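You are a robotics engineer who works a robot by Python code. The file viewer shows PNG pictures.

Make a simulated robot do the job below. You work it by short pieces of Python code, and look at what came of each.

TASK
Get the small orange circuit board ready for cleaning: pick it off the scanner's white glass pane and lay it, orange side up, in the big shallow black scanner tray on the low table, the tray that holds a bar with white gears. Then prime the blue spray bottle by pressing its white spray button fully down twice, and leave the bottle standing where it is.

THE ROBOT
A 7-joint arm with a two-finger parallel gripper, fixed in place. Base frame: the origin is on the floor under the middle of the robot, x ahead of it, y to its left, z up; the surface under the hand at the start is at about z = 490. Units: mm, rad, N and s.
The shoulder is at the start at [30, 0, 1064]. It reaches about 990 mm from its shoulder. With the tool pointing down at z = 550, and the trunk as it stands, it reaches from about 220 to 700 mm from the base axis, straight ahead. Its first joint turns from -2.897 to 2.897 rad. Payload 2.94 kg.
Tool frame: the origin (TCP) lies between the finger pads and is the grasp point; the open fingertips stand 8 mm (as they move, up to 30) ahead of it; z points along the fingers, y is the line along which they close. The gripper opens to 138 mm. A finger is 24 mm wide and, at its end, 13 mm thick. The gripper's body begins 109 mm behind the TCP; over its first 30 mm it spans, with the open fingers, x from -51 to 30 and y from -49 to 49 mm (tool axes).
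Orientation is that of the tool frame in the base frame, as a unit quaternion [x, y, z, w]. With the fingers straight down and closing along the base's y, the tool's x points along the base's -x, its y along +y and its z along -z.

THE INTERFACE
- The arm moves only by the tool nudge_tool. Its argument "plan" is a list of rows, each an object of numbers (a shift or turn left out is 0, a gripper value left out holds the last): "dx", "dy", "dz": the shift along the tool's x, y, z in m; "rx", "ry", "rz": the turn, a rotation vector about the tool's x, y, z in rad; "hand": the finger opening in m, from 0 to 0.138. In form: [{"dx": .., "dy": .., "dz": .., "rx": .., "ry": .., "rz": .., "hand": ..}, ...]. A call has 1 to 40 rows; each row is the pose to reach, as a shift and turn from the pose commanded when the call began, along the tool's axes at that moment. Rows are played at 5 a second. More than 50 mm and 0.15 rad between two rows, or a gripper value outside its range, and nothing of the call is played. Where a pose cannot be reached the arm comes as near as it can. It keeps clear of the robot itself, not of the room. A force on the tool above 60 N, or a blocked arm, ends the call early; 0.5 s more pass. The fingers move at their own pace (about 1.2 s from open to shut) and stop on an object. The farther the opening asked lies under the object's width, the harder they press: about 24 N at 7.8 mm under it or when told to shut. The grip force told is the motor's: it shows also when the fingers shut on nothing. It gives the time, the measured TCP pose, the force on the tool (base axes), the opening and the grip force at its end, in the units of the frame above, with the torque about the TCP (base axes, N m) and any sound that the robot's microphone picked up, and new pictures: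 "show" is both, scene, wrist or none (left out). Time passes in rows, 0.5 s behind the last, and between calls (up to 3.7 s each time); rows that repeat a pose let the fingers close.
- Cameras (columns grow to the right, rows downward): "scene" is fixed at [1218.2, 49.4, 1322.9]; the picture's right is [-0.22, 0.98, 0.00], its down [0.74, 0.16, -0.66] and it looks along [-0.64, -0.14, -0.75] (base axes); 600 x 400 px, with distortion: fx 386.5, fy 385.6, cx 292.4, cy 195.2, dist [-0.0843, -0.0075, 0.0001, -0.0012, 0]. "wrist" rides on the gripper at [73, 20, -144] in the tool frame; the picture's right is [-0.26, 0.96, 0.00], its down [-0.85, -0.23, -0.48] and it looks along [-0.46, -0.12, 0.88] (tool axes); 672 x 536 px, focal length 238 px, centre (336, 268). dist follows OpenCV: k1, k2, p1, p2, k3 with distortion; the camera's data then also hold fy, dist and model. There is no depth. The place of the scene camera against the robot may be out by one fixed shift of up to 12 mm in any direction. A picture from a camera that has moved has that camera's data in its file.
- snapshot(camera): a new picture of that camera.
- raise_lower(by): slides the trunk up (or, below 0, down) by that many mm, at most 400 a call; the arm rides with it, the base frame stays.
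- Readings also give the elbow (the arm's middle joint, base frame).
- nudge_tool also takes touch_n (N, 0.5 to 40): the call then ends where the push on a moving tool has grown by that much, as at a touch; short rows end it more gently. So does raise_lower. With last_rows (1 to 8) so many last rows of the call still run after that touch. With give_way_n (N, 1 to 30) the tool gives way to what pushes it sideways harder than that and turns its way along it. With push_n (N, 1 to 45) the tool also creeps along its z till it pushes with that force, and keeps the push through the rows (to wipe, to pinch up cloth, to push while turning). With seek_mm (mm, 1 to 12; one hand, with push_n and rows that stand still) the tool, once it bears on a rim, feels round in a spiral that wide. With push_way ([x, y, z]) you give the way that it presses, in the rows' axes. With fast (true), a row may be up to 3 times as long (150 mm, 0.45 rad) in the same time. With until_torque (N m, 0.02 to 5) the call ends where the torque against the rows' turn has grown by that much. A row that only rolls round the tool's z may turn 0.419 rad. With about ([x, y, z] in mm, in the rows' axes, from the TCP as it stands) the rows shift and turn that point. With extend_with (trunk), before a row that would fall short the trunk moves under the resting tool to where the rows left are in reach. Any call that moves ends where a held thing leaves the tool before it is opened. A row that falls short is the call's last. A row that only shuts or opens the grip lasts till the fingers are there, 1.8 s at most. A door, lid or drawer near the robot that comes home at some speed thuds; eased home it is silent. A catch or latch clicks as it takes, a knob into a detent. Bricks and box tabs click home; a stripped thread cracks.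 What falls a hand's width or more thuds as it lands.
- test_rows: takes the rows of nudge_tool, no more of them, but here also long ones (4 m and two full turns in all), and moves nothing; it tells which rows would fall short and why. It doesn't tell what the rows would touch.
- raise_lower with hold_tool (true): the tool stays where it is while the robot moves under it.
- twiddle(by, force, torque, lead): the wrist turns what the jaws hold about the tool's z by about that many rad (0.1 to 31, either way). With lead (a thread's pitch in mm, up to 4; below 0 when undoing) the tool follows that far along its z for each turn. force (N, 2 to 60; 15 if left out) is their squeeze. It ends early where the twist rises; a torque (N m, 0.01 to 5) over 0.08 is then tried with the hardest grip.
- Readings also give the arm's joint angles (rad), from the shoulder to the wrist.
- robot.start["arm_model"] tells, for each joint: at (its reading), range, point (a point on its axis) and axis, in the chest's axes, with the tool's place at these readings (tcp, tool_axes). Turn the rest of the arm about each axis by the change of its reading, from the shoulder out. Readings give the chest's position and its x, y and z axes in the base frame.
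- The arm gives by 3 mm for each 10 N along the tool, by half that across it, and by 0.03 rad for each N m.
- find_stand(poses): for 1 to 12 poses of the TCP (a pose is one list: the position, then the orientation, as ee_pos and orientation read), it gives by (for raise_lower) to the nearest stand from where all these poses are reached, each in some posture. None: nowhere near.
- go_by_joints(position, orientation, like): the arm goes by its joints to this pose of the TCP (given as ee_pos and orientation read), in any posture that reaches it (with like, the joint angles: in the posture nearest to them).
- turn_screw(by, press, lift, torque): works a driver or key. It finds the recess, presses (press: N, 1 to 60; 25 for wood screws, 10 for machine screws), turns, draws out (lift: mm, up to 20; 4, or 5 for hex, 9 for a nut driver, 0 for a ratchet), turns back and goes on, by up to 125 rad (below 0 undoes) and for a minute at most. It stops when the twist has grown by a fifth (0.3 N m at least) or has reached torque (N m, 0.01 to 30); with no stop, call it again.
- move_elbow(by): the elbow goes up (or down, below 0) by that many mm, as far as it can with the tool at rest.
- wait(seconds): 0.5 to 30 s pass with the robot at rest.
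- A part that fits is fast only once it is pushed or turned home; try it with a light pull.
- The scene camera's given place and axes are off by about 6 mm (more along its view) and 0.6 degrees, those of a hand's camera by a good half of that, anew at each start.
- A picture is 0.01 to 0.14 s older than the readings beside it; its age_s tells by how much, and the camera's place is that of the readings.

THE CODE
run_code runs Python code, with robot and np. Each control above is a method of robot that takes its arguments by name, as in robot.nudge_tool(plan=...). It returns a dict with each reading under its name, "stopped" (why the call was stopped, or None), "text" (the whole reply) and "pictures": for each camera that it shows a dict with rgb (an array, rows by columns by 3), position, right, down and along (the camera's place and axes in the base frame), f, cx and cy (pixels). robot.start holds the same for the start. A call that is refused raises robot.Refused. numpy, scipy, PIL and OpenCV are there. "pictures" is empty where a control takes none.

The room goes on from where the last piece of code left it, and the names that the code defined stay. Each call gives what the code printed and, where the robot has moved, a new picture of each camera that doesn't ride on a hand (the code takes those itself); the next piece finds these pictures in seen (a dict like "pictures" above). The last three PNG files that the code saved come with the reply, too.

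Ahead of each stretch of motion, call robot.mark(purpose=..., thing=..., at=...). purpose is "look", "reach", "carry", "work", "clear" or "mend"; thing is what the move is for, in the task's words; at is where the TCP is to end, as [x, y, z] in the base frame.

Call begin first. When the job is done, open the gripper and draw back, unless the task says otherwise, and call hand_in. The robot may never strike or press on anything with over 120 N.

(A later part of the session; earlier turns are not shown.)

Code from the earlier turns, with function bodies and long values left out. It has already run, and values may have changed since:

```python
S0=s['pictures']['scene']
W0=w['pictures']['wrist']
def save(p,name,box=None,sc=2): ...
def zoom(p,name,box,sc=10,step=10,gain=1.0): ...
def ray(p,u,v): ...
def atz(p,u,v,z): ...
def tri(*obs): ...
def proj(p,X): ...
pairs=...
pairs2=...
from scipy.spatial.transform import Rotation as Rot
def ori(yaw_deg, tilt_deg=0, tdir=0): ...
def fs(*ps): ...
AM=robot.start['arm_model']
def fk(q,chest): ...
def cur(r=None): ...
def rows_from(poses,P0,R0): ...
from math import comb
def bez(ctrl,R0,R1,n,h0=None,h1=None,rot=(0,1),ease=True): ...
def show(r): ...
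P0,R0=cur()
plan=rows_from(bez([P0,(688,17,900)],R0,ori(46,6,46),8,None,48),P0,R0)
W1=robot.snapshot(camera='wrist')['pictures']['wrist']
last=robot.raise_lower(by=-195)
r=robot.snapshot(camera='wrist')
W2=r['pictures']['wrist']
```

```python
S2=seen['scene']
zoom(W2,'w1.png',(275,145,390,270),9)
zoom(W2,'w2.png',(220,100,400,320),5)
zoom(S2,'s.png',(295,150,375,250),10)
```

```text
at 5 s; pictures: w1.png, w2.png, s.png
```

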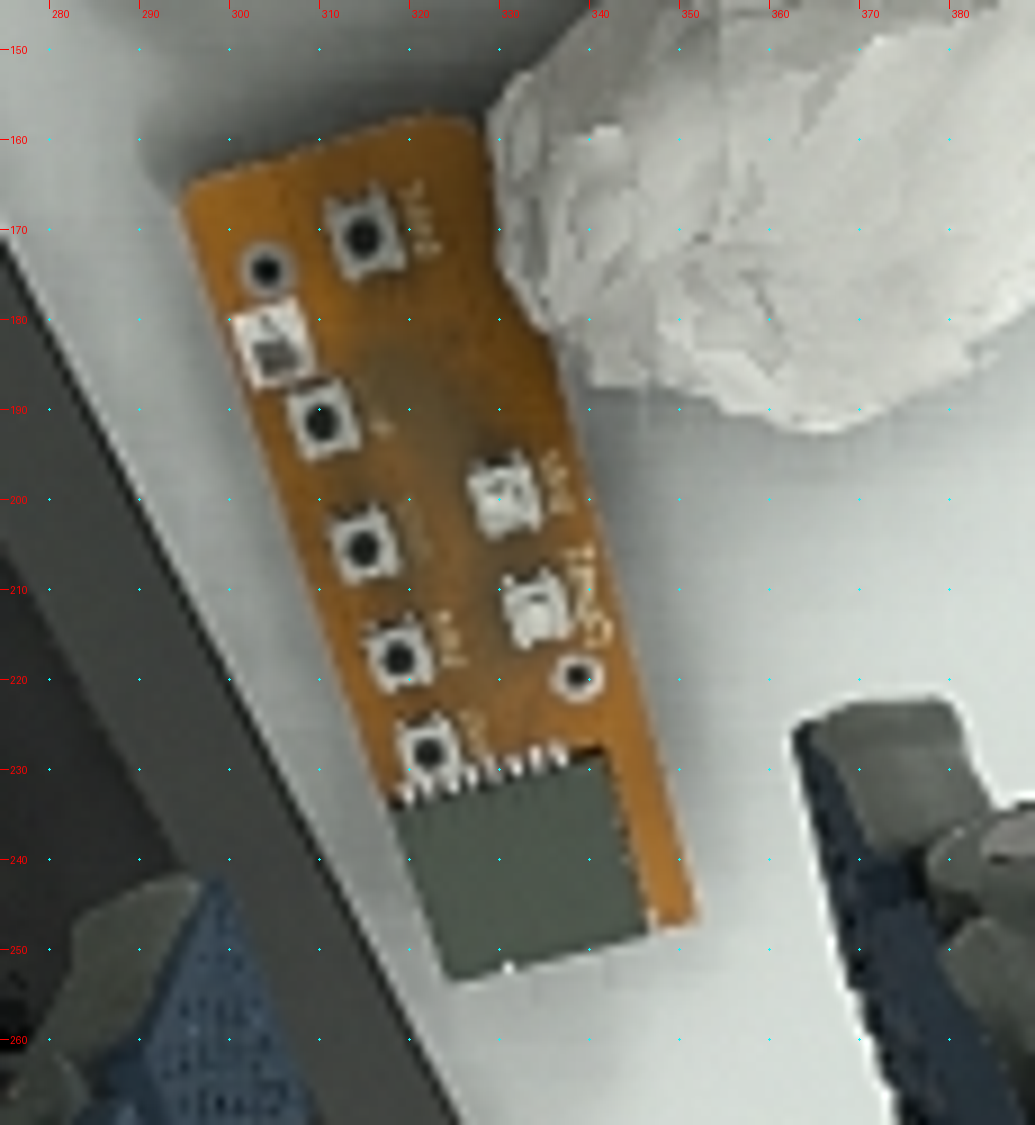

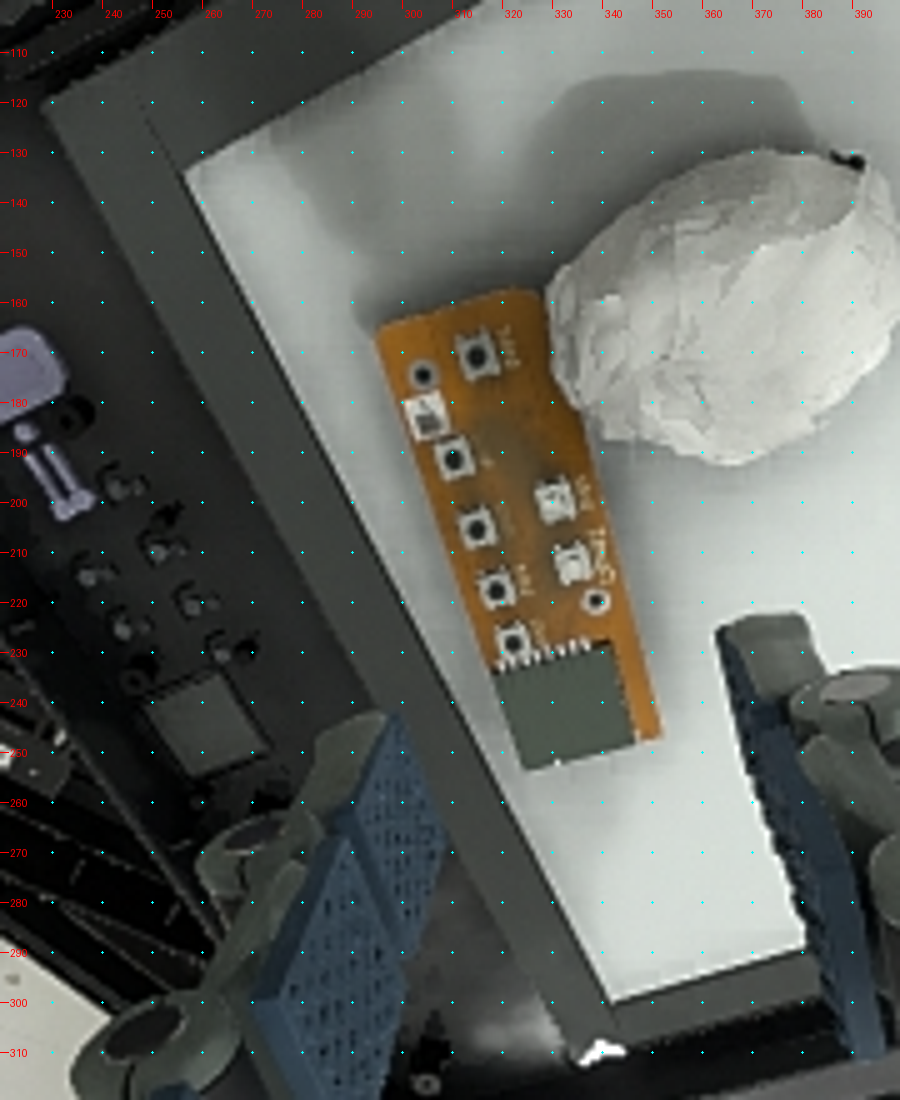

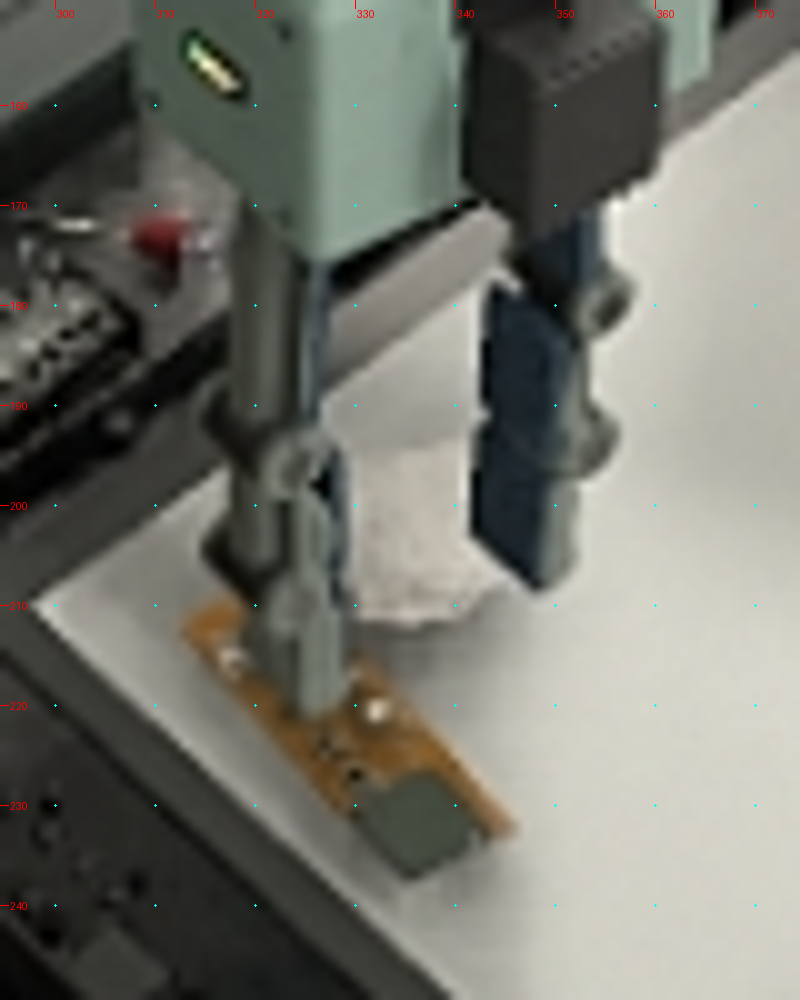

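```python
from scipy.optimize import least_squares
V={'S':S0,'W0':W0,'W1':W1,'W2':W2}
obs={}
for k,(a,b) in {**pairs,**pairs2}.items():
    if k in('b2','wad'): continue
    obs[k]={'S':a,'W0':b}
def add(v,**kw):
    for k,uv in kw.items(): obs.setdefault(k,{})[v]=uv
add('W1',paneA=(288,123),paneB=(337,232.3),paneD=(497.5,177.8),b1=(308.3,139.3),b3=(342.5,192),b4=(325.8,196.3),c1=(329.2,160.8),c2=(331.2,168.7),sw1=(320.4,143.3),sw2=(317.6,155.3),sw3=(320.2,164),sw4=(322.4,171.8),sw5=(324.5,178.8),blue=(250,83),gear=(194.5,172),gear2=(180,172),lilac=(266.5,147),label=(245,204.5))
add('W2',paneA=(256.3,134),paneB=(342,300),paneD=(610,223.5),b1=(293.8,165.2),b3=(352.2,247.2),b4=(324.4,253.8),c1=(330.5,199.7),c2=(334.2,212.3),sw1=(314.8,170.8),sw2=(310.3,191.6),sw3=(314.9,205.4),sw4=(318.8,217.7),sw5=(322.1,228.1),blue=(203,66),gear=(128,202.5),gear2=(105.5,201.5),lilac=(220,175.5),label=(209,245))
add('W0',sw1=(299.6,254.8),sw2=(304.5,261.8),sw3=(310.5,264.7),sw4=(316.1,267.4),sw5=(321.2,269.8))
add('S',sw3=(324,220.2),sw4=(327,223.9),sw5=(330.1,227))
def camR(p): return np.array([p['right'],p['down'],p['along']]).T
def corr(p,c):
    Rm=camR(p);Rn=Rm@Rot.from_rotvec(c[3:]).as_matrix()
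    q=dict(p);q['position']=p['position']+Rm@c[:3];q['right'],q['down'],q['along']=Rn.T;return q
P2,R2=cur()
def BA():
    keys=list(obs);X0=np.array([tri(*[(V[v],*uv) for v,uv in obs[k].items()])[0] for k in keys])
    def res(x):
        cs,cw,tz=x[:6],x[6:12],x[12];X=x[13:].reshape(-1,3)
        C={v:corr(p,cs if v[0]=='S' else cw) for v,p in V.items()}
        r=[cs[:3]/9,cs[3:]/0.008,cw[:3]/2.5,cw[3:]/0.005,[(tz-28)/5]]
        for k,Xk in zip(keys,X):
            for v,uv in obs[k].items(): r.append((proj(C[v],Xk)-uv)/0.5)
        for v,t,uv in [('W2',(11,-24.3,tz),(298.5,241.3)),('W2',(11,24.3,tz),(362.5,225)),('S',(-11,24.3,tz),(347.7,208.7)),('S',(11,24.3,tz),(341.5,202.7))]:
            r.append((proj(C[v],P2+R2.apply(t))-uv)/1.0)
        return np.concatenate(r)
    s=least_squares(res,np.r_[np.zeros(12),28,X0.ravel()],loss='soft_l1',x_scale='jac')
    print('cs',s.x[:6].round(4),'cw',s.x[6:12].round(4),'tip',s.x[12].round(1),'rms',np.sqrt((s.fun**2).mean()).round(2),s.fun[-8:].round(1))
    return s.x[:6],s.x[6:12],dict(zip(keys,s.x[13:].reshape(-1,3)))
cs,cw,X=BA()
for k in X: print(k,X[k].round(1))
```

```text
cs [-1.8395  0.0737 -5.2972  0.0057 -0.0076 -0.016 ] cw [-3.2146e+00  1.9984e+00  3.2490e-01  1.3000e-03  1.3600e-02 -4.6000e-03] tip 27.3 rms 0.66 [ 1.   0.5 -0.7  1.2 -0.5  0.7 -0.5  0.8]
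paneA [659.2 -70.3 621.4]
paneB [774.7  84.4 620.5]
paneC [416.4  94.5 625.9]
paneD [548.  265.6 624.2]
b1 [662.9 -34.5 628.7]
b3 [702.6  50.7 629.1]
b4 [723.2  29.9 630.4]
c1 [671.3   6.1 632.5]
c2 [679.6  14.9 632.7]
button [ 506.  -198.6  645.9]
blue [ 652.6 -166.6  493.9]
gear [ 848.5 -207.4  512.9]
gear2 [ 864.5 -234.6  510. ]
label [865.8 -97.9 504.1]
lilac [705.9 -85.7 620.1]
sw1 [657.4 -17.4 631. ]
sw2 [674.  -12.7 632.4]
sw3 [682.8  -3.4 632.4]
sw4 [691.3   5.4 632.1]
sw5 [698.8  13.3 632.3]
at 5 s; pictures: none, as the robot has not moved
```

```python
cen=(X['b1']+X['b3'])/2; hd=46.8; u=np.array([np.cos(np.radians(hd)),np.sin(np.radians(hd)),0]); v=np.array([-u[1],u[0],0])
W2c=corr(W2,cw)
for uv in [(365,192),(340,187),(329,165)]:
    p=atz(W2c,*uv,640)-cen; print('wad',(p@u).round(1),(p@v).round(1))
for uv in [(305,198),(316.5,231),(341,200),(348,232)]:
    p=atz(W2c,*uv,629)-cen; print('edge',(p@u).round(1),(p@v).round(1))
Rg=ori(hd,6,hd)
tip=cen+9*u; tip[2]=624
Pg=tip-Rg.apply([0,0,28]); print(Pg)
P0,R0=cur()
robot.mark(purpose='reach',thing='small orange circuit board',at=[float(x) for x in Pg])
plan=rows_from(bez([P0,Pg+[0,0,30],Pg],R0,Rg,8,None,42,rot=(0,.5)),P0,R0)
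last=robot.nudge_tool(plan=plan,touch_n=3,show='wrist'); show(last)
W3=robot.snapshot(camera='wrist')['pictures']['wrist']
zoom(W3,'w1.png',(250,150,420,320),6)
```

```text
wad -9.9 37.3
wad -19.7 18.0
wad -38.6 14.0
edge -16.0 -14.9
edge 17.6 -14.9
edge -5.3 15.7
edge 27.2 14.3
[686.89850094  12.56449274 651.84661307]
t: 8.0
ee_pos: [685.5, 13.3, 655.6]
orientation: [-0.394, 0.918, 0.02, 0.05]
wrist_force: [0.4, -0.1, 1.4]
wrist_torque: [0.0, 0.0, 0.0]
grip_width: 42.3
grasp_force: 0.1
joint angles: [0.103, 0.939, 0.175, 1.119, -0.077, 1.016, -0.778]
elbow: [339.9, -27.0, 1056.5]
joints allow a turn about the tool's z of: [4.189, -2.618]
trunk travel left (down, up): [-90.0, 364.0]
chest position: [-0.9, -0.4, 869.7]
chest axes: [[1.0, 0.0, 0.0001], [0.0, 1.0, 0.0], [-0.0001, 0.0, 1.0]]
stopped in row 8: the force on the tool changed by as much as was asked; the commanded pose now lies on the row's line, as far along as the tool got
at 8 s; pictures: scene, w1.png
```

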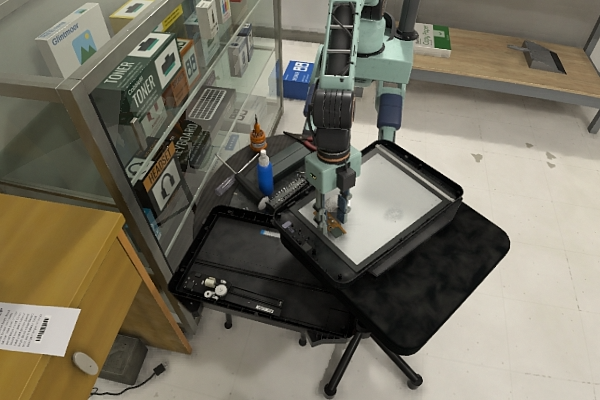

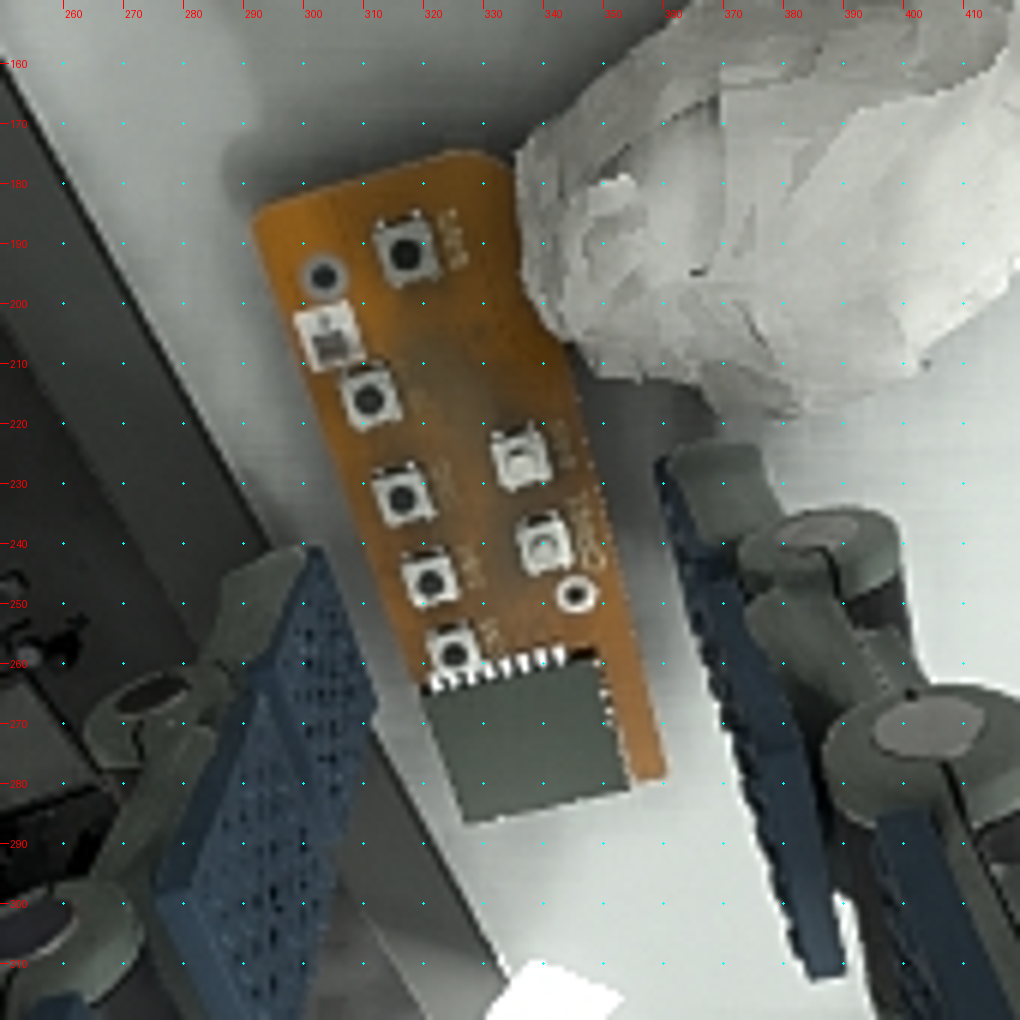

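```python
V['W3']=W3
add('W3',b1=(290.5,185.3),b3=(360.7,279),b4=(327,287.2),c1=(336.3,226),c2=(340,240.3),sw1=(317,191.8),sw2=(311,216),sw3=(316.4,232.5),sw4=(321,246.5),sw5=(325.2,258.4))
cs,cw,X=BA()
for k in X: print(k,X[k].round(1))
S3=seen['scene']
acc=np.mean([robot.snapshot(camera='scene')['pictures']['scene']['rgb'].astype(float) for i in range(4)],0)
S3=dict(S3);S3['rgb']=acc
zoom(S3,'s.png',(300,195,365,260),16,gain=1.5)
save(W3,'w.png',None,2)
P3,R3=cur()
W3c=corr(W3,cw)
for t in [(11,-21.1,28),(-11,-21.1,28),(11,21.1,28),(12,-21.1,30),(-12,-21.1,30),(12,21.1,30)]: print(t,proj(W3c,P3+R3.apply(t)).round(1),(P3+R3.apply(t)).round(1))
```

```text
cs [ 2.2291e+00 -1.1467e+00 -8.0407e+00  3.9000e-03 -1.3400e-02 -1.9100e-02] cw [-2.4179  2.1586  0.0569  0.      0.0117 -0.0127] tip 26.6 rms 0.93 [ 0.6  0.1 -0.9  1.3 -0.3  0.4 -0.2  0.6]
paneA [660.3 -70.7 621.8]
paneB [775.   84.8 620.8]
paneC [416.5  92.5 625.7]
paneD [547.  264.5 623.3]
b1 [664.3 -35.3 629.8]
b3 [703.2  50.4 629.8]
b4 [724.1  29.6 631.6]
c1 [672.2   5.5 632.7]
c2 [680.5  14.2 632.7]
button [ 508.  -200.6  646.8]
blue [ 654.8 -167.8  494.2]
gear [ 851.4 -207.6  513.9]
gear2 [ 867.5 -234.8  511.2]
label [868.  -97.8 504.9]
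lilac [707.2 -85.8 620.5]
sw1 [658.7 -18.3 630.9]
sw2 [675.4 -13.5 631.9]
sw3 [683.9  -4.1 632.9]
sw4 [692.4   4.7 632.7]
sw5 [699.7  12.9 632.9]
(11, -21.1, 28) [306.6 238.4] [695.4  -7.  626.6]
(-11, -21.1, 28) [314.8 263. ] [710.5   8.8 629. ]
(11, 21.1, 28) [360.3 225.4] [664.8  22.  626.5]
(12, -21.1, 30) [306.5 236.3] [694.9  -7.6 624.5]
(-12, -21.1, 30) [315.3 262.9] [711.3   9.7 627.1]
(12, 21.1, 30) [359.8 223.4] [664.3  21.5 624.4]
at 8 s; pictures: s.png, w.png
```

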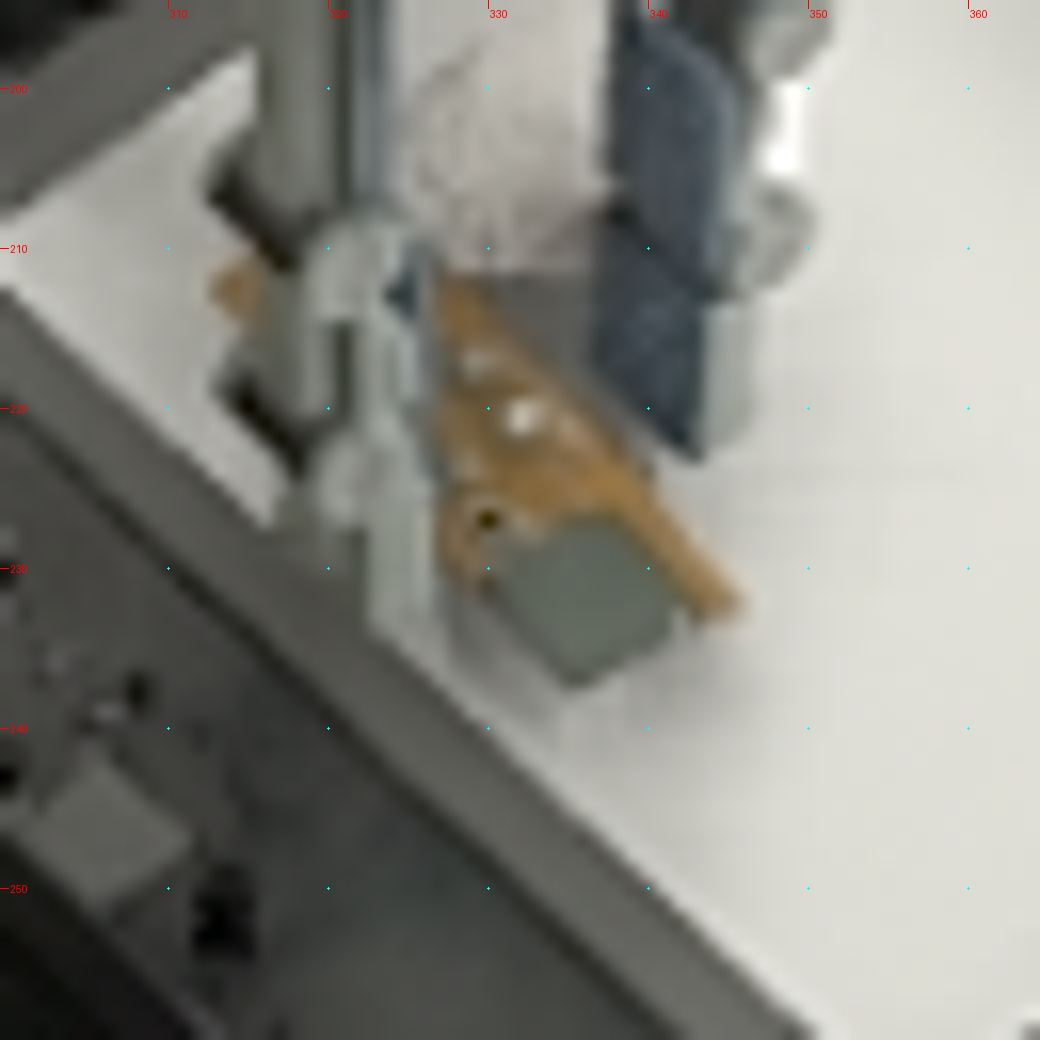

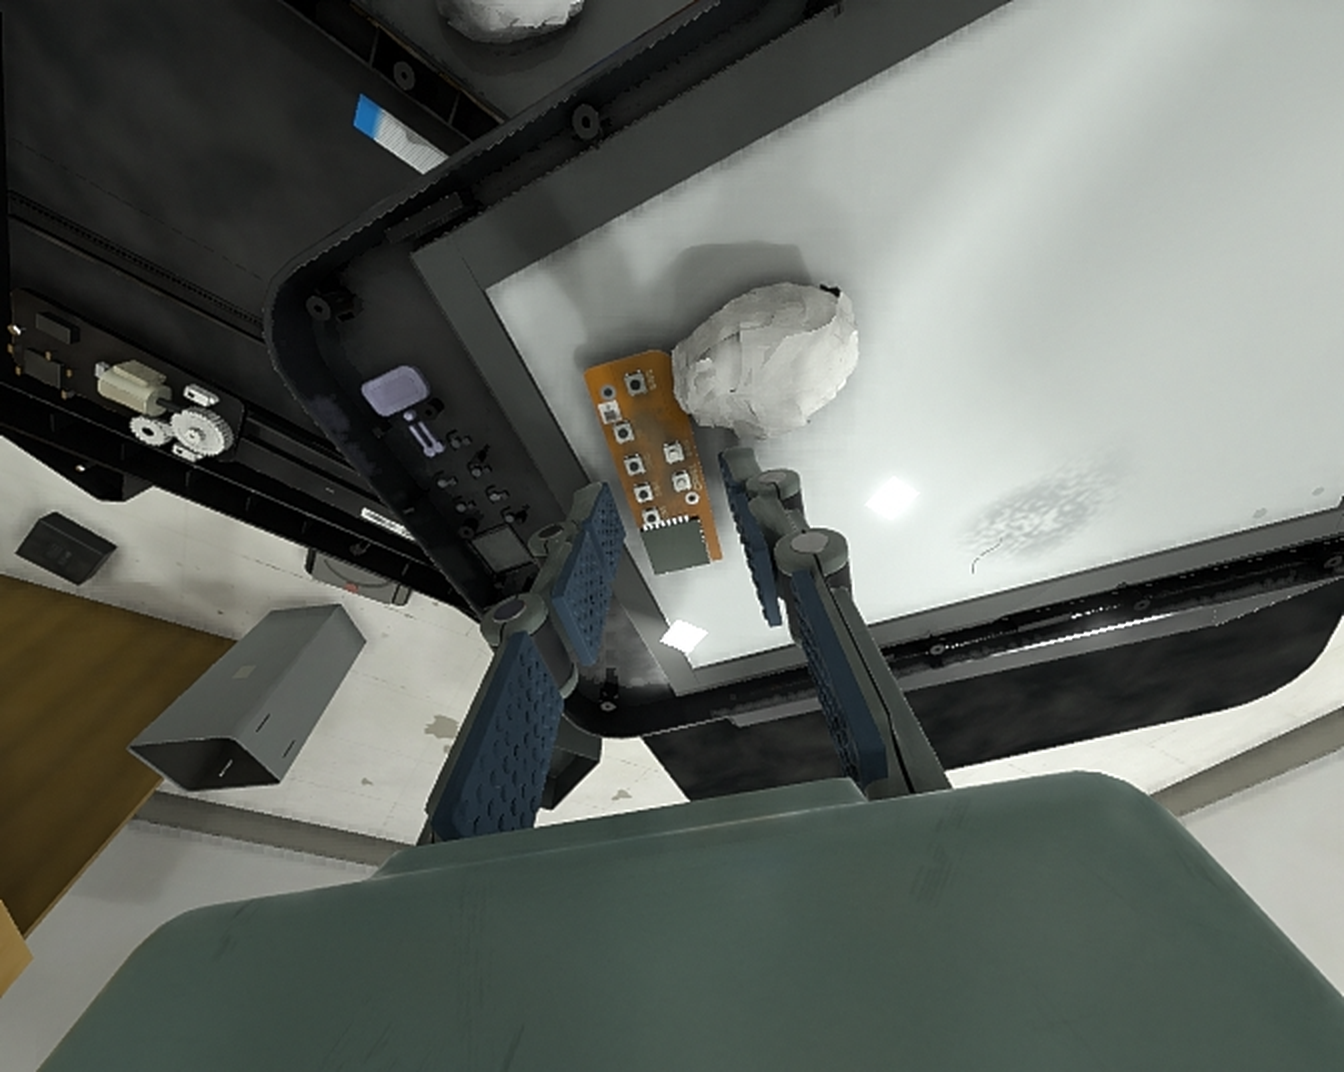

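```python
P0,R0=cur()
robot.mark(purpose='reach',thing='small orange circuit board',at=[float(x) for x in P0+[0,0,-3]])
plan=rows_from([(P0,R0,35),(P0+[0,0,-1],R0,35),(P0+[0,0,-2],R0,35),(P0+[0,0,-3],R0,35)],P0,R0)
last=robot.nudge_tool(plan=plan,touch_n=3,show='wrist'); show(last)
W4=last['pictures']['wrist']
zoom(W4,'w1.png',(250,150,420,320),6)
```

```text
t: 9.7
ee_pos: [685.8, 13.2, 655.6]
orientation: [-0.394, 0.918, 0.02, 0.05]
wrist_force: [0.9, 0.3, 1.1]
wrist_torque: [0.01, 0.01, -0.05]
grip_width: 35.2
grasp_force: 0.0
joint angles: [0.103, 0.941, 0.176, 1.115, -0.077, 1.018, -0.778]
elbow: [339.8, -29.5, 1055.1]
joints allow a turn about the tool's z of: [4.189, -2.618]
trunk travel left (down, up): [-90.0, 364.0]
chest position: [-0.9, -0.4, 869.8]
chest axes: [[1.0, 0.0, 0.0001], [0.0, 1.0, 0.0], [-0.0001, 0.0, 1.0]]
stopped in row 4: the force on the tool changed by as much as was asked; the commanded pose now lies on the row's line, as far along as the tool got
at 10 s; pictures: scene, w1.png
```

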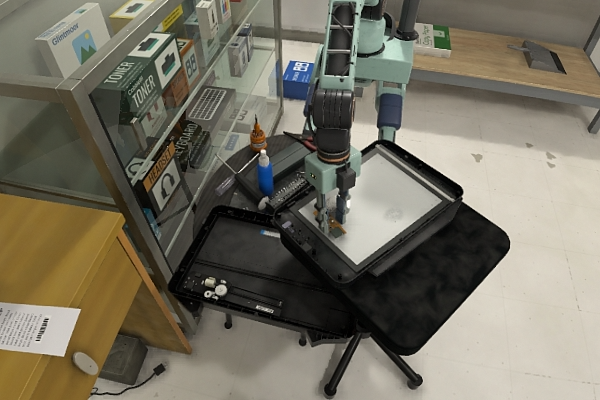

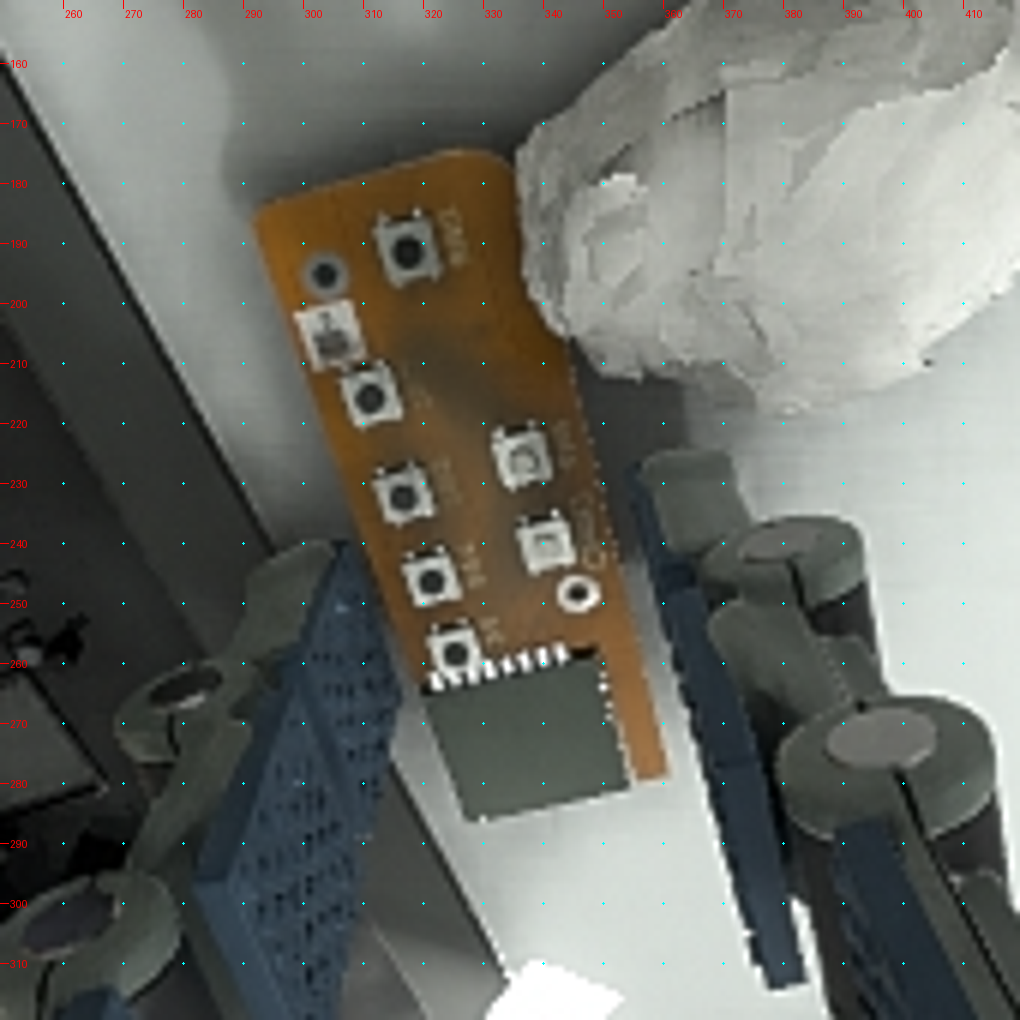

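```python
P0,R0=cur()
robot.mark(purpose='reach',thing='small orange circuit board',at=[float(x) for x in P0])
Pc=P0+[0,0,0.4]+0.5*v
plan=rows_from([(Pc,R0,22)]*3,P0,R0)
last=robot.nudge_tool(plan=plan,show='wrist'); show(last)
W5=last['pictures']['wrist']; Pgr,Rgr=cur()
zoom(W5,'w1.png',(250,150,420,320),6)
```

```text
t: 10.7
ee_pos: [685.7, 14.7, 655.4]
orientation: [-0.397, 0.916, 0.021, 0.051]
wrist_force: [-1.2, -1.0, 0.3]
mean force: [-0.25, 0.08, -0.24]
wrist_torque: [0.01, 0.01, 0.0]
grip_width: 30.2
grasp_force: 23.8
joint angles: [0.105, 0.937, 0.178, 1.122, -0.077, 1.016, -0.784]
elbow: [339.5, -25.4, 1055.8]
joints allow a turn about the tool's z of: [4.189, -2.618]
trunk travel left (down, up): [-90.0, 364.0]
chest position: [-0.9, -0.4, 869.8]
chest axes: [[1.0, 0.0, 0.0], [0.0, 1.0, 0.0], [0.0, 0.0, 1.0]]
at 11 s; pictures: scene, w1.png
```

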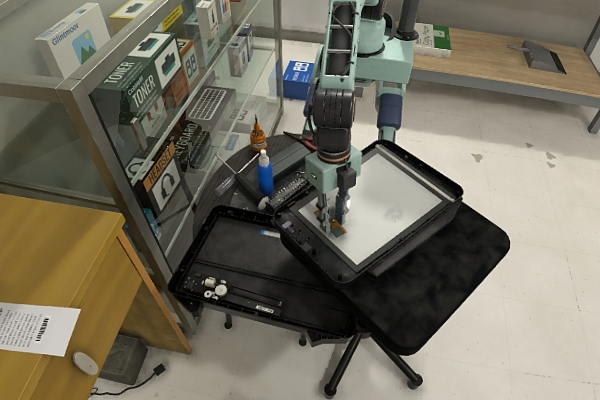

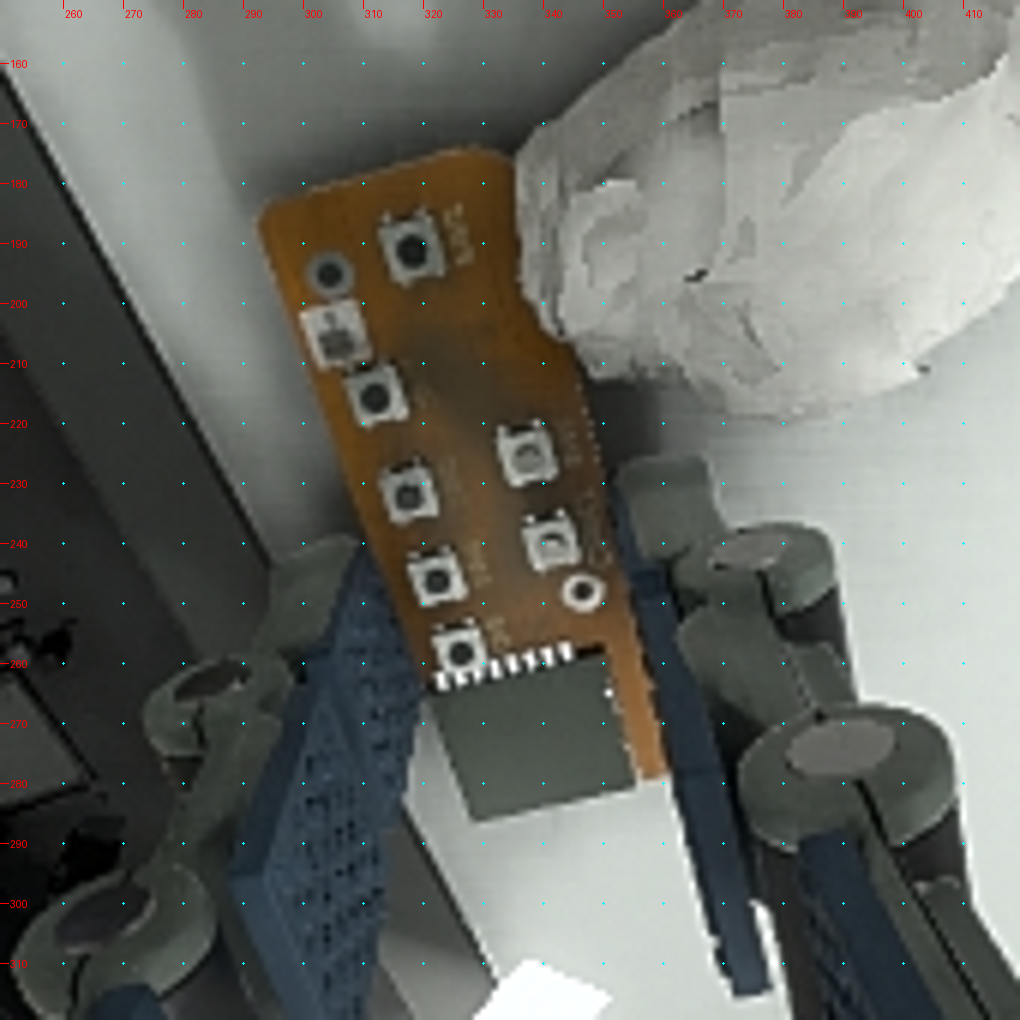

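```python
P0,R0=cur()
Pl=P0+[0,0,50]-16*v
robot.mark(purpose='carry',thing='small orange circuit board',at=[float(x) for x in Pl])
pts=[P0+[0,0,3]-1*v,P0+[0,0,7]-5*v,P0+[0,0,15]-9*v,P0+[0,0,28]-12*v,P0+[0,0,42]-14*v,Pl]
plan=rows_from([(p,R0,None) for p in pts],P0,R0)
last=robot.nudge_tool(plan=plan,show='wrist'); show(last)
W6=last['pictures']['wrist']
zoom(W6,'w1.png',(250,120,440,320),5)
W1c=corr(W1,cw);S0c=corr(S0,cs);W2c=corr(W2,cw)
for uv in [(220,218),(275,230),(270,272),(198,257)]: print('tray',uv,atz(S0c,*uv,493).round())
for uv in [(173,150),(180,128),(178,175),(220,103)]: print('scanner corner',atz(W2c,*uv,635).round())
P0,R0=cur()
Rp=ori(-5,6,-5); Pa=np.array([688,-228,700.])
plan=rows_from(bez([P0,(700,-100,722),Pa],R0,Rp,12),P0,R0)
print(robot.test_rows(plan=plan+rows_from([((688,-228,520),Rp,None)],P0,R0))['text'])
```

```text
t: 12.4
ee_pos: [697.7, 4.5, 705.3]
orientation: [-0.396, 0.917, 0.021, 0.05]
wrist_force: [0.7, 0.6, -0.9]
wrist_torque: [0.01, 0.01, 0.0]
grip_width: 30.2
grasp_force: 23.3
joint angles: [0.113, 0.923, 0.182, 0.997, -0.073, 1.155, -0.799]
elbow: [337.2, -26.9, 1060.2]
joints allow a turn about the tool's z of: [4.189, -2.443]
trunk travel left (down, up): [-90.0, 364.0]
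chest position: [-0.9, -0.4, 869.8]
chest axes: [[1.0, 0.0, 0.0], [0.0, 1.0, 0.0], [0.0, 0.0, 1.0]]
tray (220, 218) [ 637. -294.  493.]
tray (275, 230) [ 640. -136.  493.]
tray (270, 272) [ 766. -114.  493.]
tray (198, 257) [ 769. -303.  493.]
scanner corner [ 701. -118.  635.]
scanner corner [ 683. -117.  635.]
scanner corner [ 718. -111.  635.]
scanner corner [652. -97. 635.]
every row is in reach
at 12 s; pictures: scene, w1.png
```

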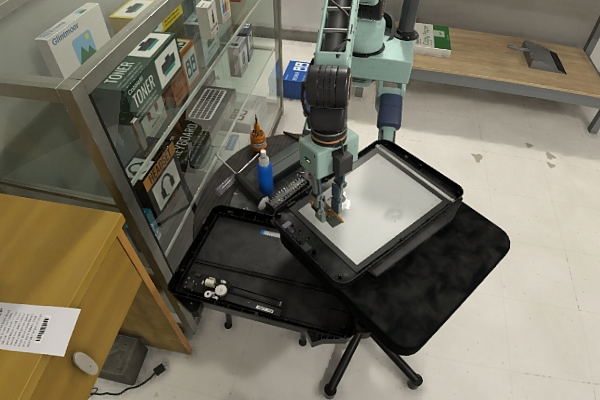

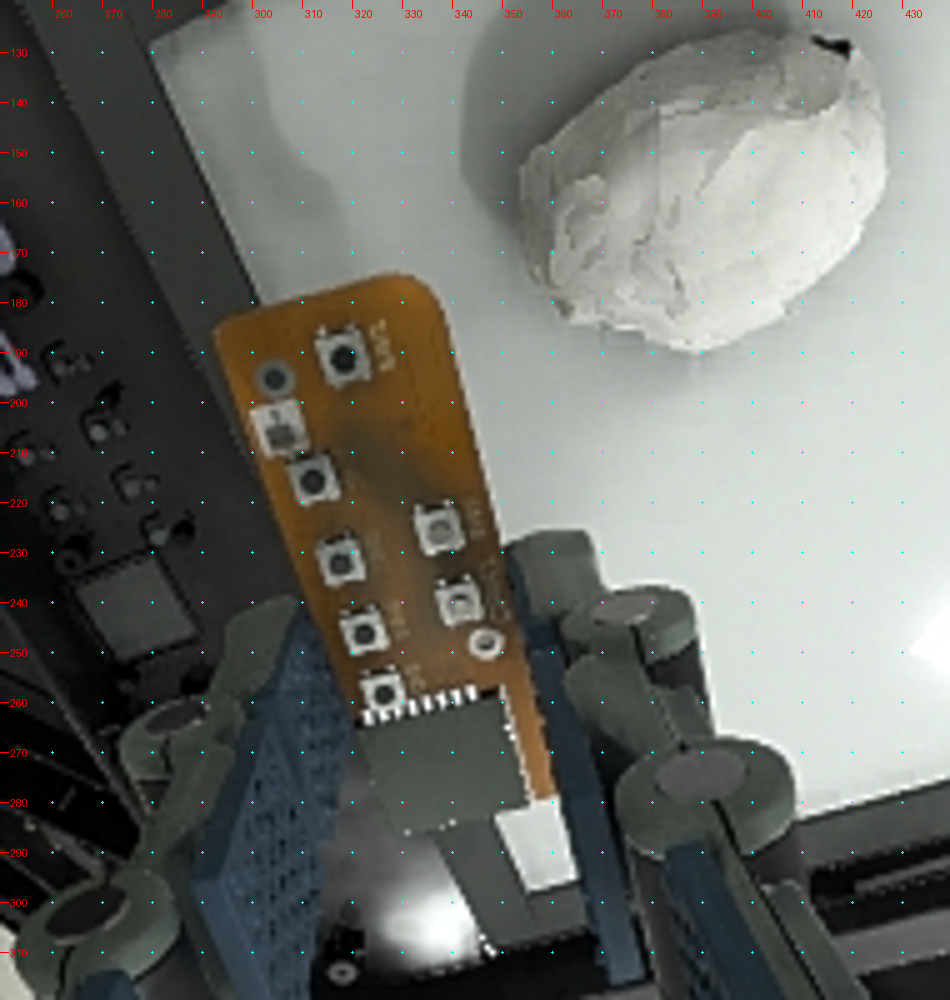

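```python
zoom(W2,'w1.png',(0,0,300,260),4,step=20,gain=2.2)
zoom(W1,'w2.png',(110,0,320,230),5,step=20,gain=2.2)
for uv in [(55,101),(120,134),(170,160)]: print('belt',atz(W2c,*uv,495).round())
for uv in [(140,10),(200,48),(240,74)]: print('wall',atz(W2c,*uv,493).round())
for yaw in (0,20):
  for x in (695,702,710):
    Rp=ori(yaw,6,yaw)
    plan=rows_from(bez([P0,(700,-100,722),(x,-218,690)],R0,Rp,12)+[((x,-218,520),Rp,None)],P0,R0)
    print(yaw,x,robot.test_rows(plan=plan)['text'])
```

```text
belt [ 776. -303.  495.]
belt [ 774. -236.  495.]
belt [ 774. -178.  495.]
wall [ 644. -232.  493.]
wall [ 641. -174.  493.]
wall [ 640. -131.  493.]
0 695 every row is in reach
0 702 every row is in reach
0 710 every row is in reach
20 695 every row is in reach
20 702 every row is in reach
20 710 every row is in reach
at 12 s; pictures: scene, w1.png, w2.png
```

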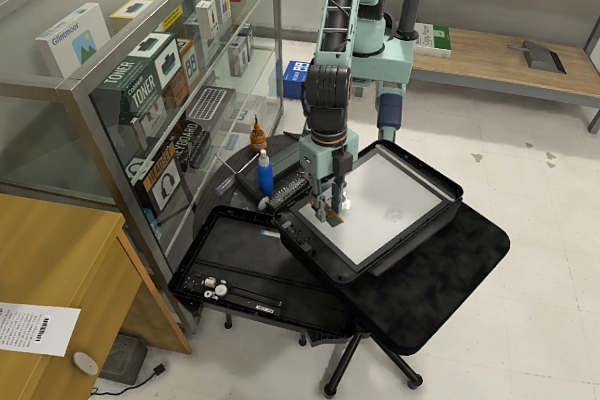

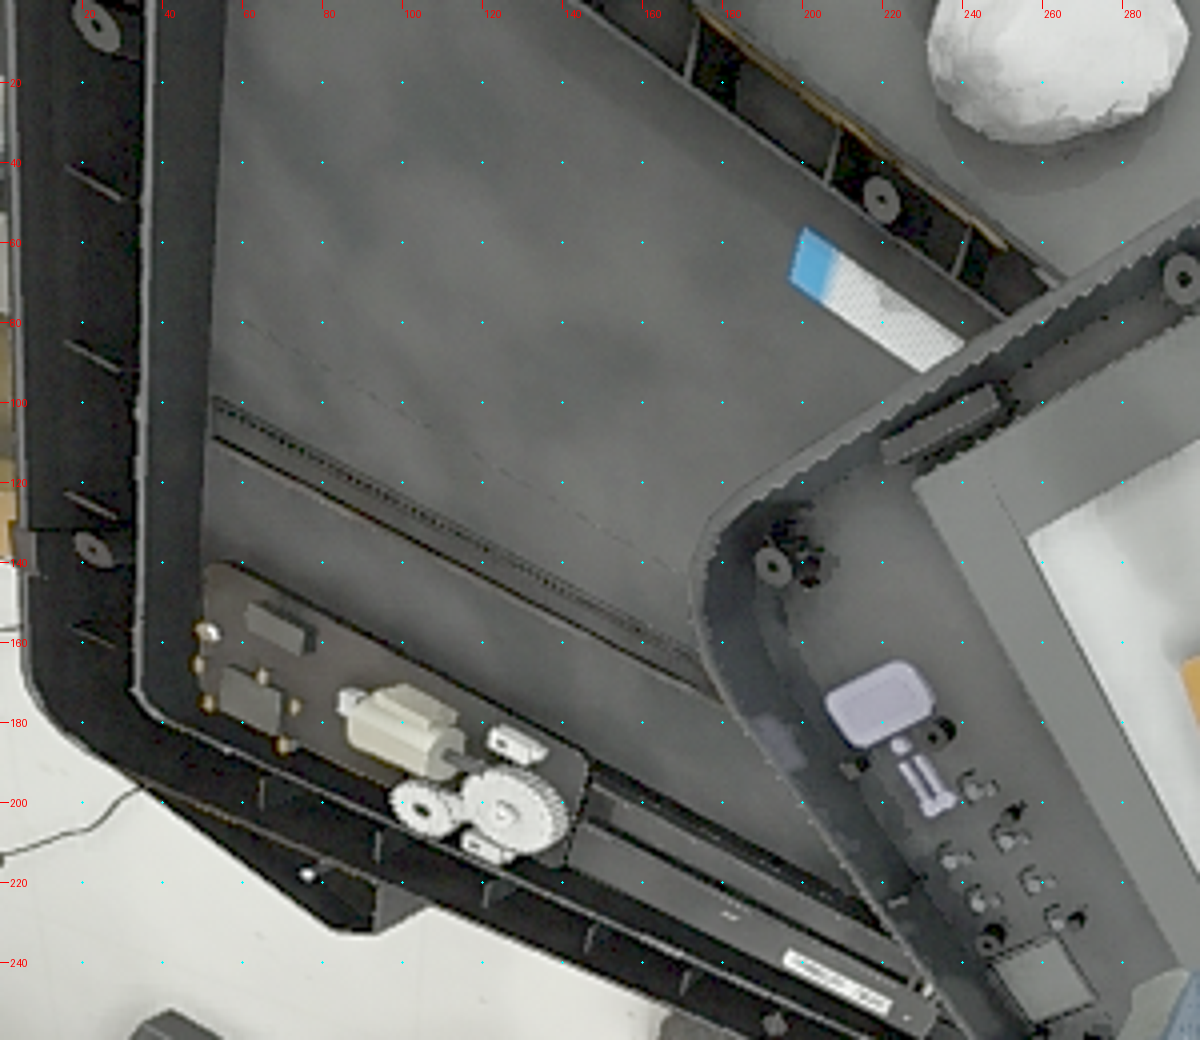

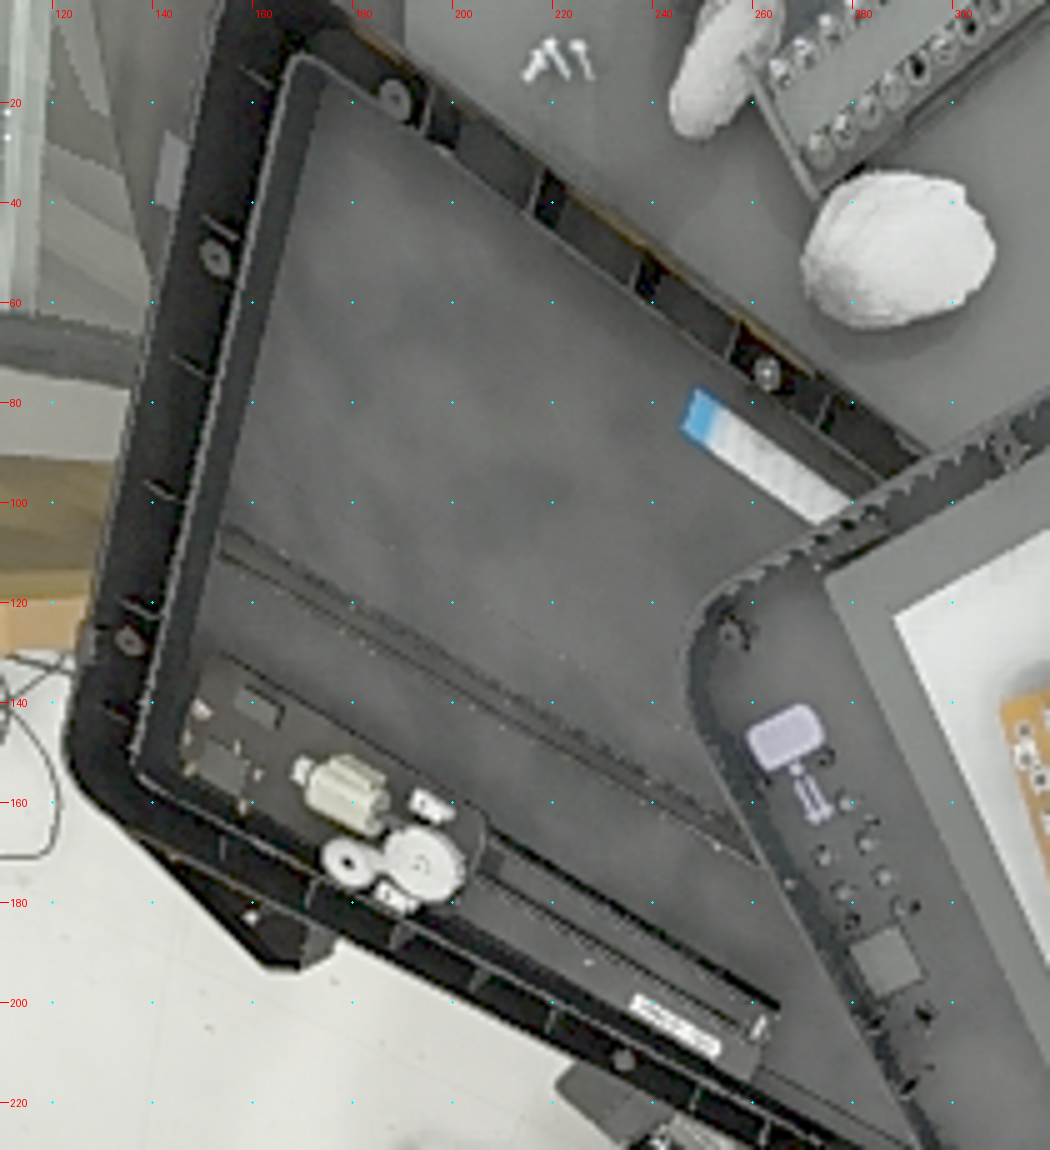

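```python
P0,R0=cur()
Rp=Rot.from_euler('z',15-46.8,degrees=True)*Rgr
Pa=np.array([708,-222,552.])
ps=bez([P0,(700,-140,730),(706,-240,750),(708,-222,700),Pa],R0,Rp,18,rot=(0,.6))
print(np.array([p[0] for p in ps]).round())
assert all(p[0][2]>695 or p[0][1]<-185 for p in ps)
plan=rows_from(ps,P0,R0)
t=robot.test_rows(plan=plan)['text'];print(t);assert 'every row' in t
robot.mark(purpose='carry',thing='small orange circuit board',at=[708,-222,525])
last=robot.nudge_tool(plan=plan,show='wrist'); show(last)
W7=robot.snapshot(camera='wrist')['pictures']['wrist']
zoom(W7,'w1.png',(0,0,672,440),2,step=50,gain=1.8)
```

```text
[[ 698.   -4.  707.]
 [ 698.  -16.  709.]
 [ 698.  -31.  711.]
 [ 699.  -51.  715.]
 [ 699.  -73.  718.]
 [ 700.  -98.  722.]
 [ 701. -124.  725.]
 [ 702. -153.  726.]
 [ 704. -182.  722.]
 [ 706. -206.  708.]
 [ 707. -218.  682.]
 [ 707. -222.  655.]
 [ 708. -223.  630.]
 [ 708. -223.  608.]
 [ 708. -222.  588.]
 [ 708. -222.  572.]
 [ 708. -222.  560.]
 [ 708. -222.  552.]]
every row is in reach
t: 16.5
ee_pos: [708.5, -224.7, 549.6]
orientation: [-0.134, 0.989, 0.006, 0.056]
wrist_force: [0.0, 0.5, -0.4]
wrist_torque: [0.01, -0.01, -0.04]
grip_width: 30.2
grasp_force: 23.9
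joint angles: [0.363, 1.304, 0.061, 0.684, 0.003, 1.061, -0.618]
elbow: [364.4, -123.9, 932.6]
joints allow a turn about the tool's z of: [3.84, -2.618]
trunk travel left (down, up): [-90.0, 364.0]
chest position: [-0.9, -0.4, 869.8]
chest axes: [[1.0, 0.0, 0.0], [0.0, 1.0, 0.0], [0.0, 0.0, 1.0]]
at 16 s; pictures: scene, w1.png
```

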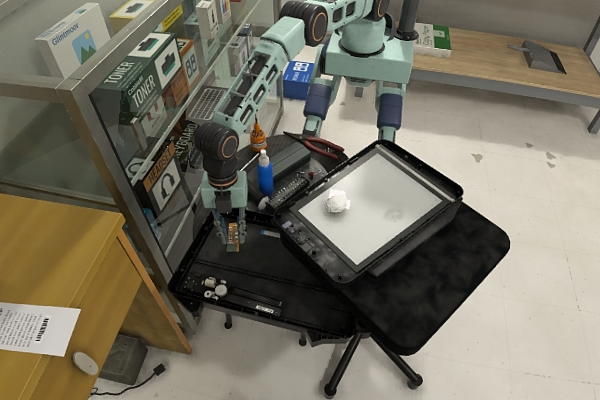

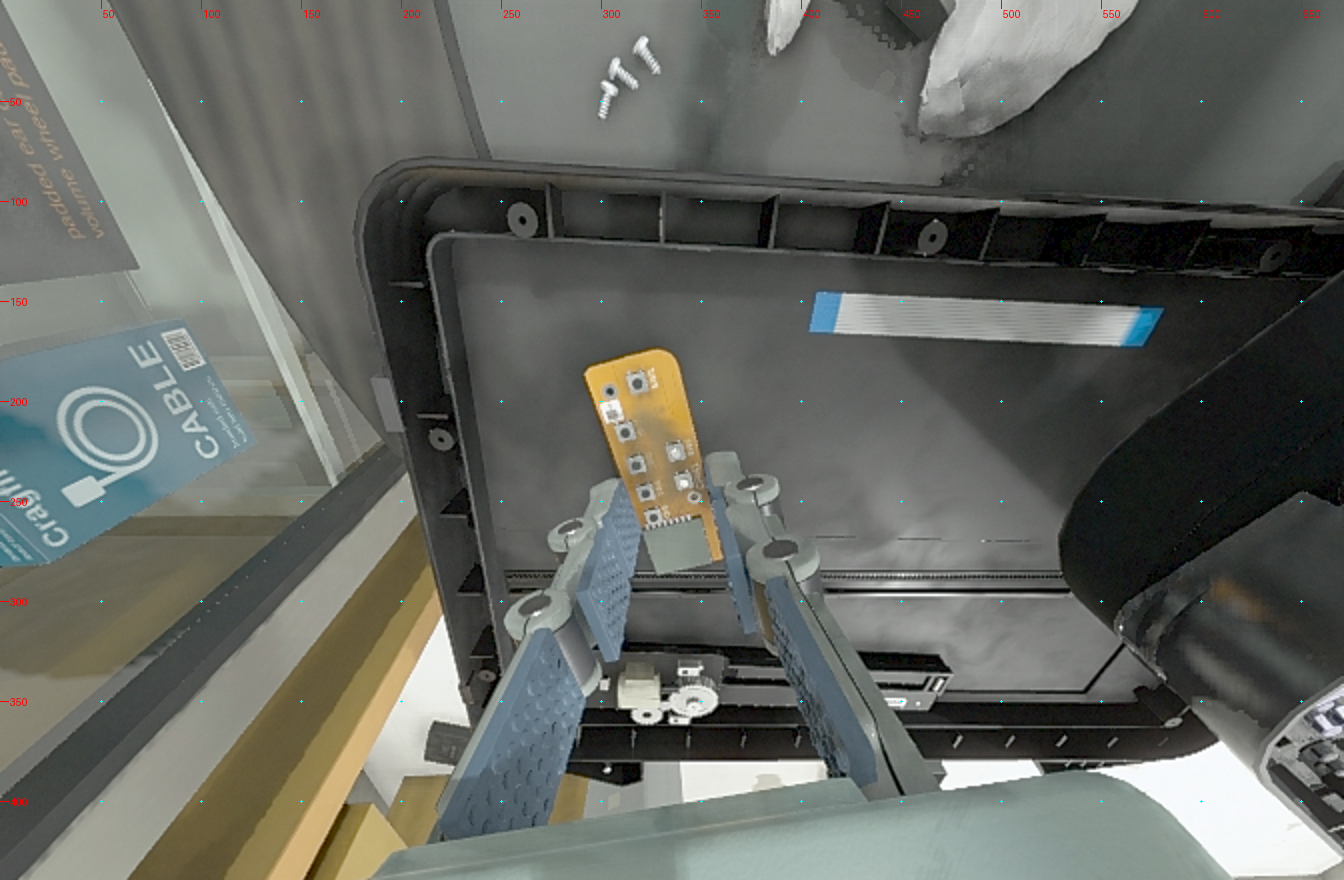

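```python
P0,R0=cur()
robot.mark(purpose='carry',thing='small orange circuit board',at=[708,-224,525])
plan=rows_from([(P0+[0,0,-d],R0,None) for d in (5,10,14,17,19.5,22,24,26,28,30,32,34)],P0,R0)
last=robot.nudge_tool(plan=plan,touch_n=2.5,show='wrist'); show(last)
W8=last['pictures']['wrist']
zoom(W8,'w1.png',(200,80,480,350),4,step=50,gain=1.8)
```

```text
t: 19.2
ee_pos: [708.4, -224.2, 524.5]
orientation: [-0.132, 0.99, 0.007, 0.054]
wrist_force: [-0.6, 0.0, 0.8]
wrist_torque: [0.01, 0.03, 0.02]
grip_width: 30.2
grasp_force: 23.6
joint angles: [0.361, 1.351, 0.061, 0.665, 0.003, 1.035, -0.618]
elbow: [366.9, -123.5, 913.6]
joints allow a turn about the tool's z of: [3.84, -2.618]
trunk travel left (down, up): [-90.0, 364.0]
chest position: [-0.9, -0.4, 869.7]
chest axes: [[1.0, 0.0, 0.0], [0.0, 1.0, 0.0], [0.0, 0.0, 1.0]]
stopped in row 11: the force on the tool changed by as much as was asked; the commanded pose now lies on the row's line, as far along as the tool got
at 19 s; pictures: scene, w1.png
```

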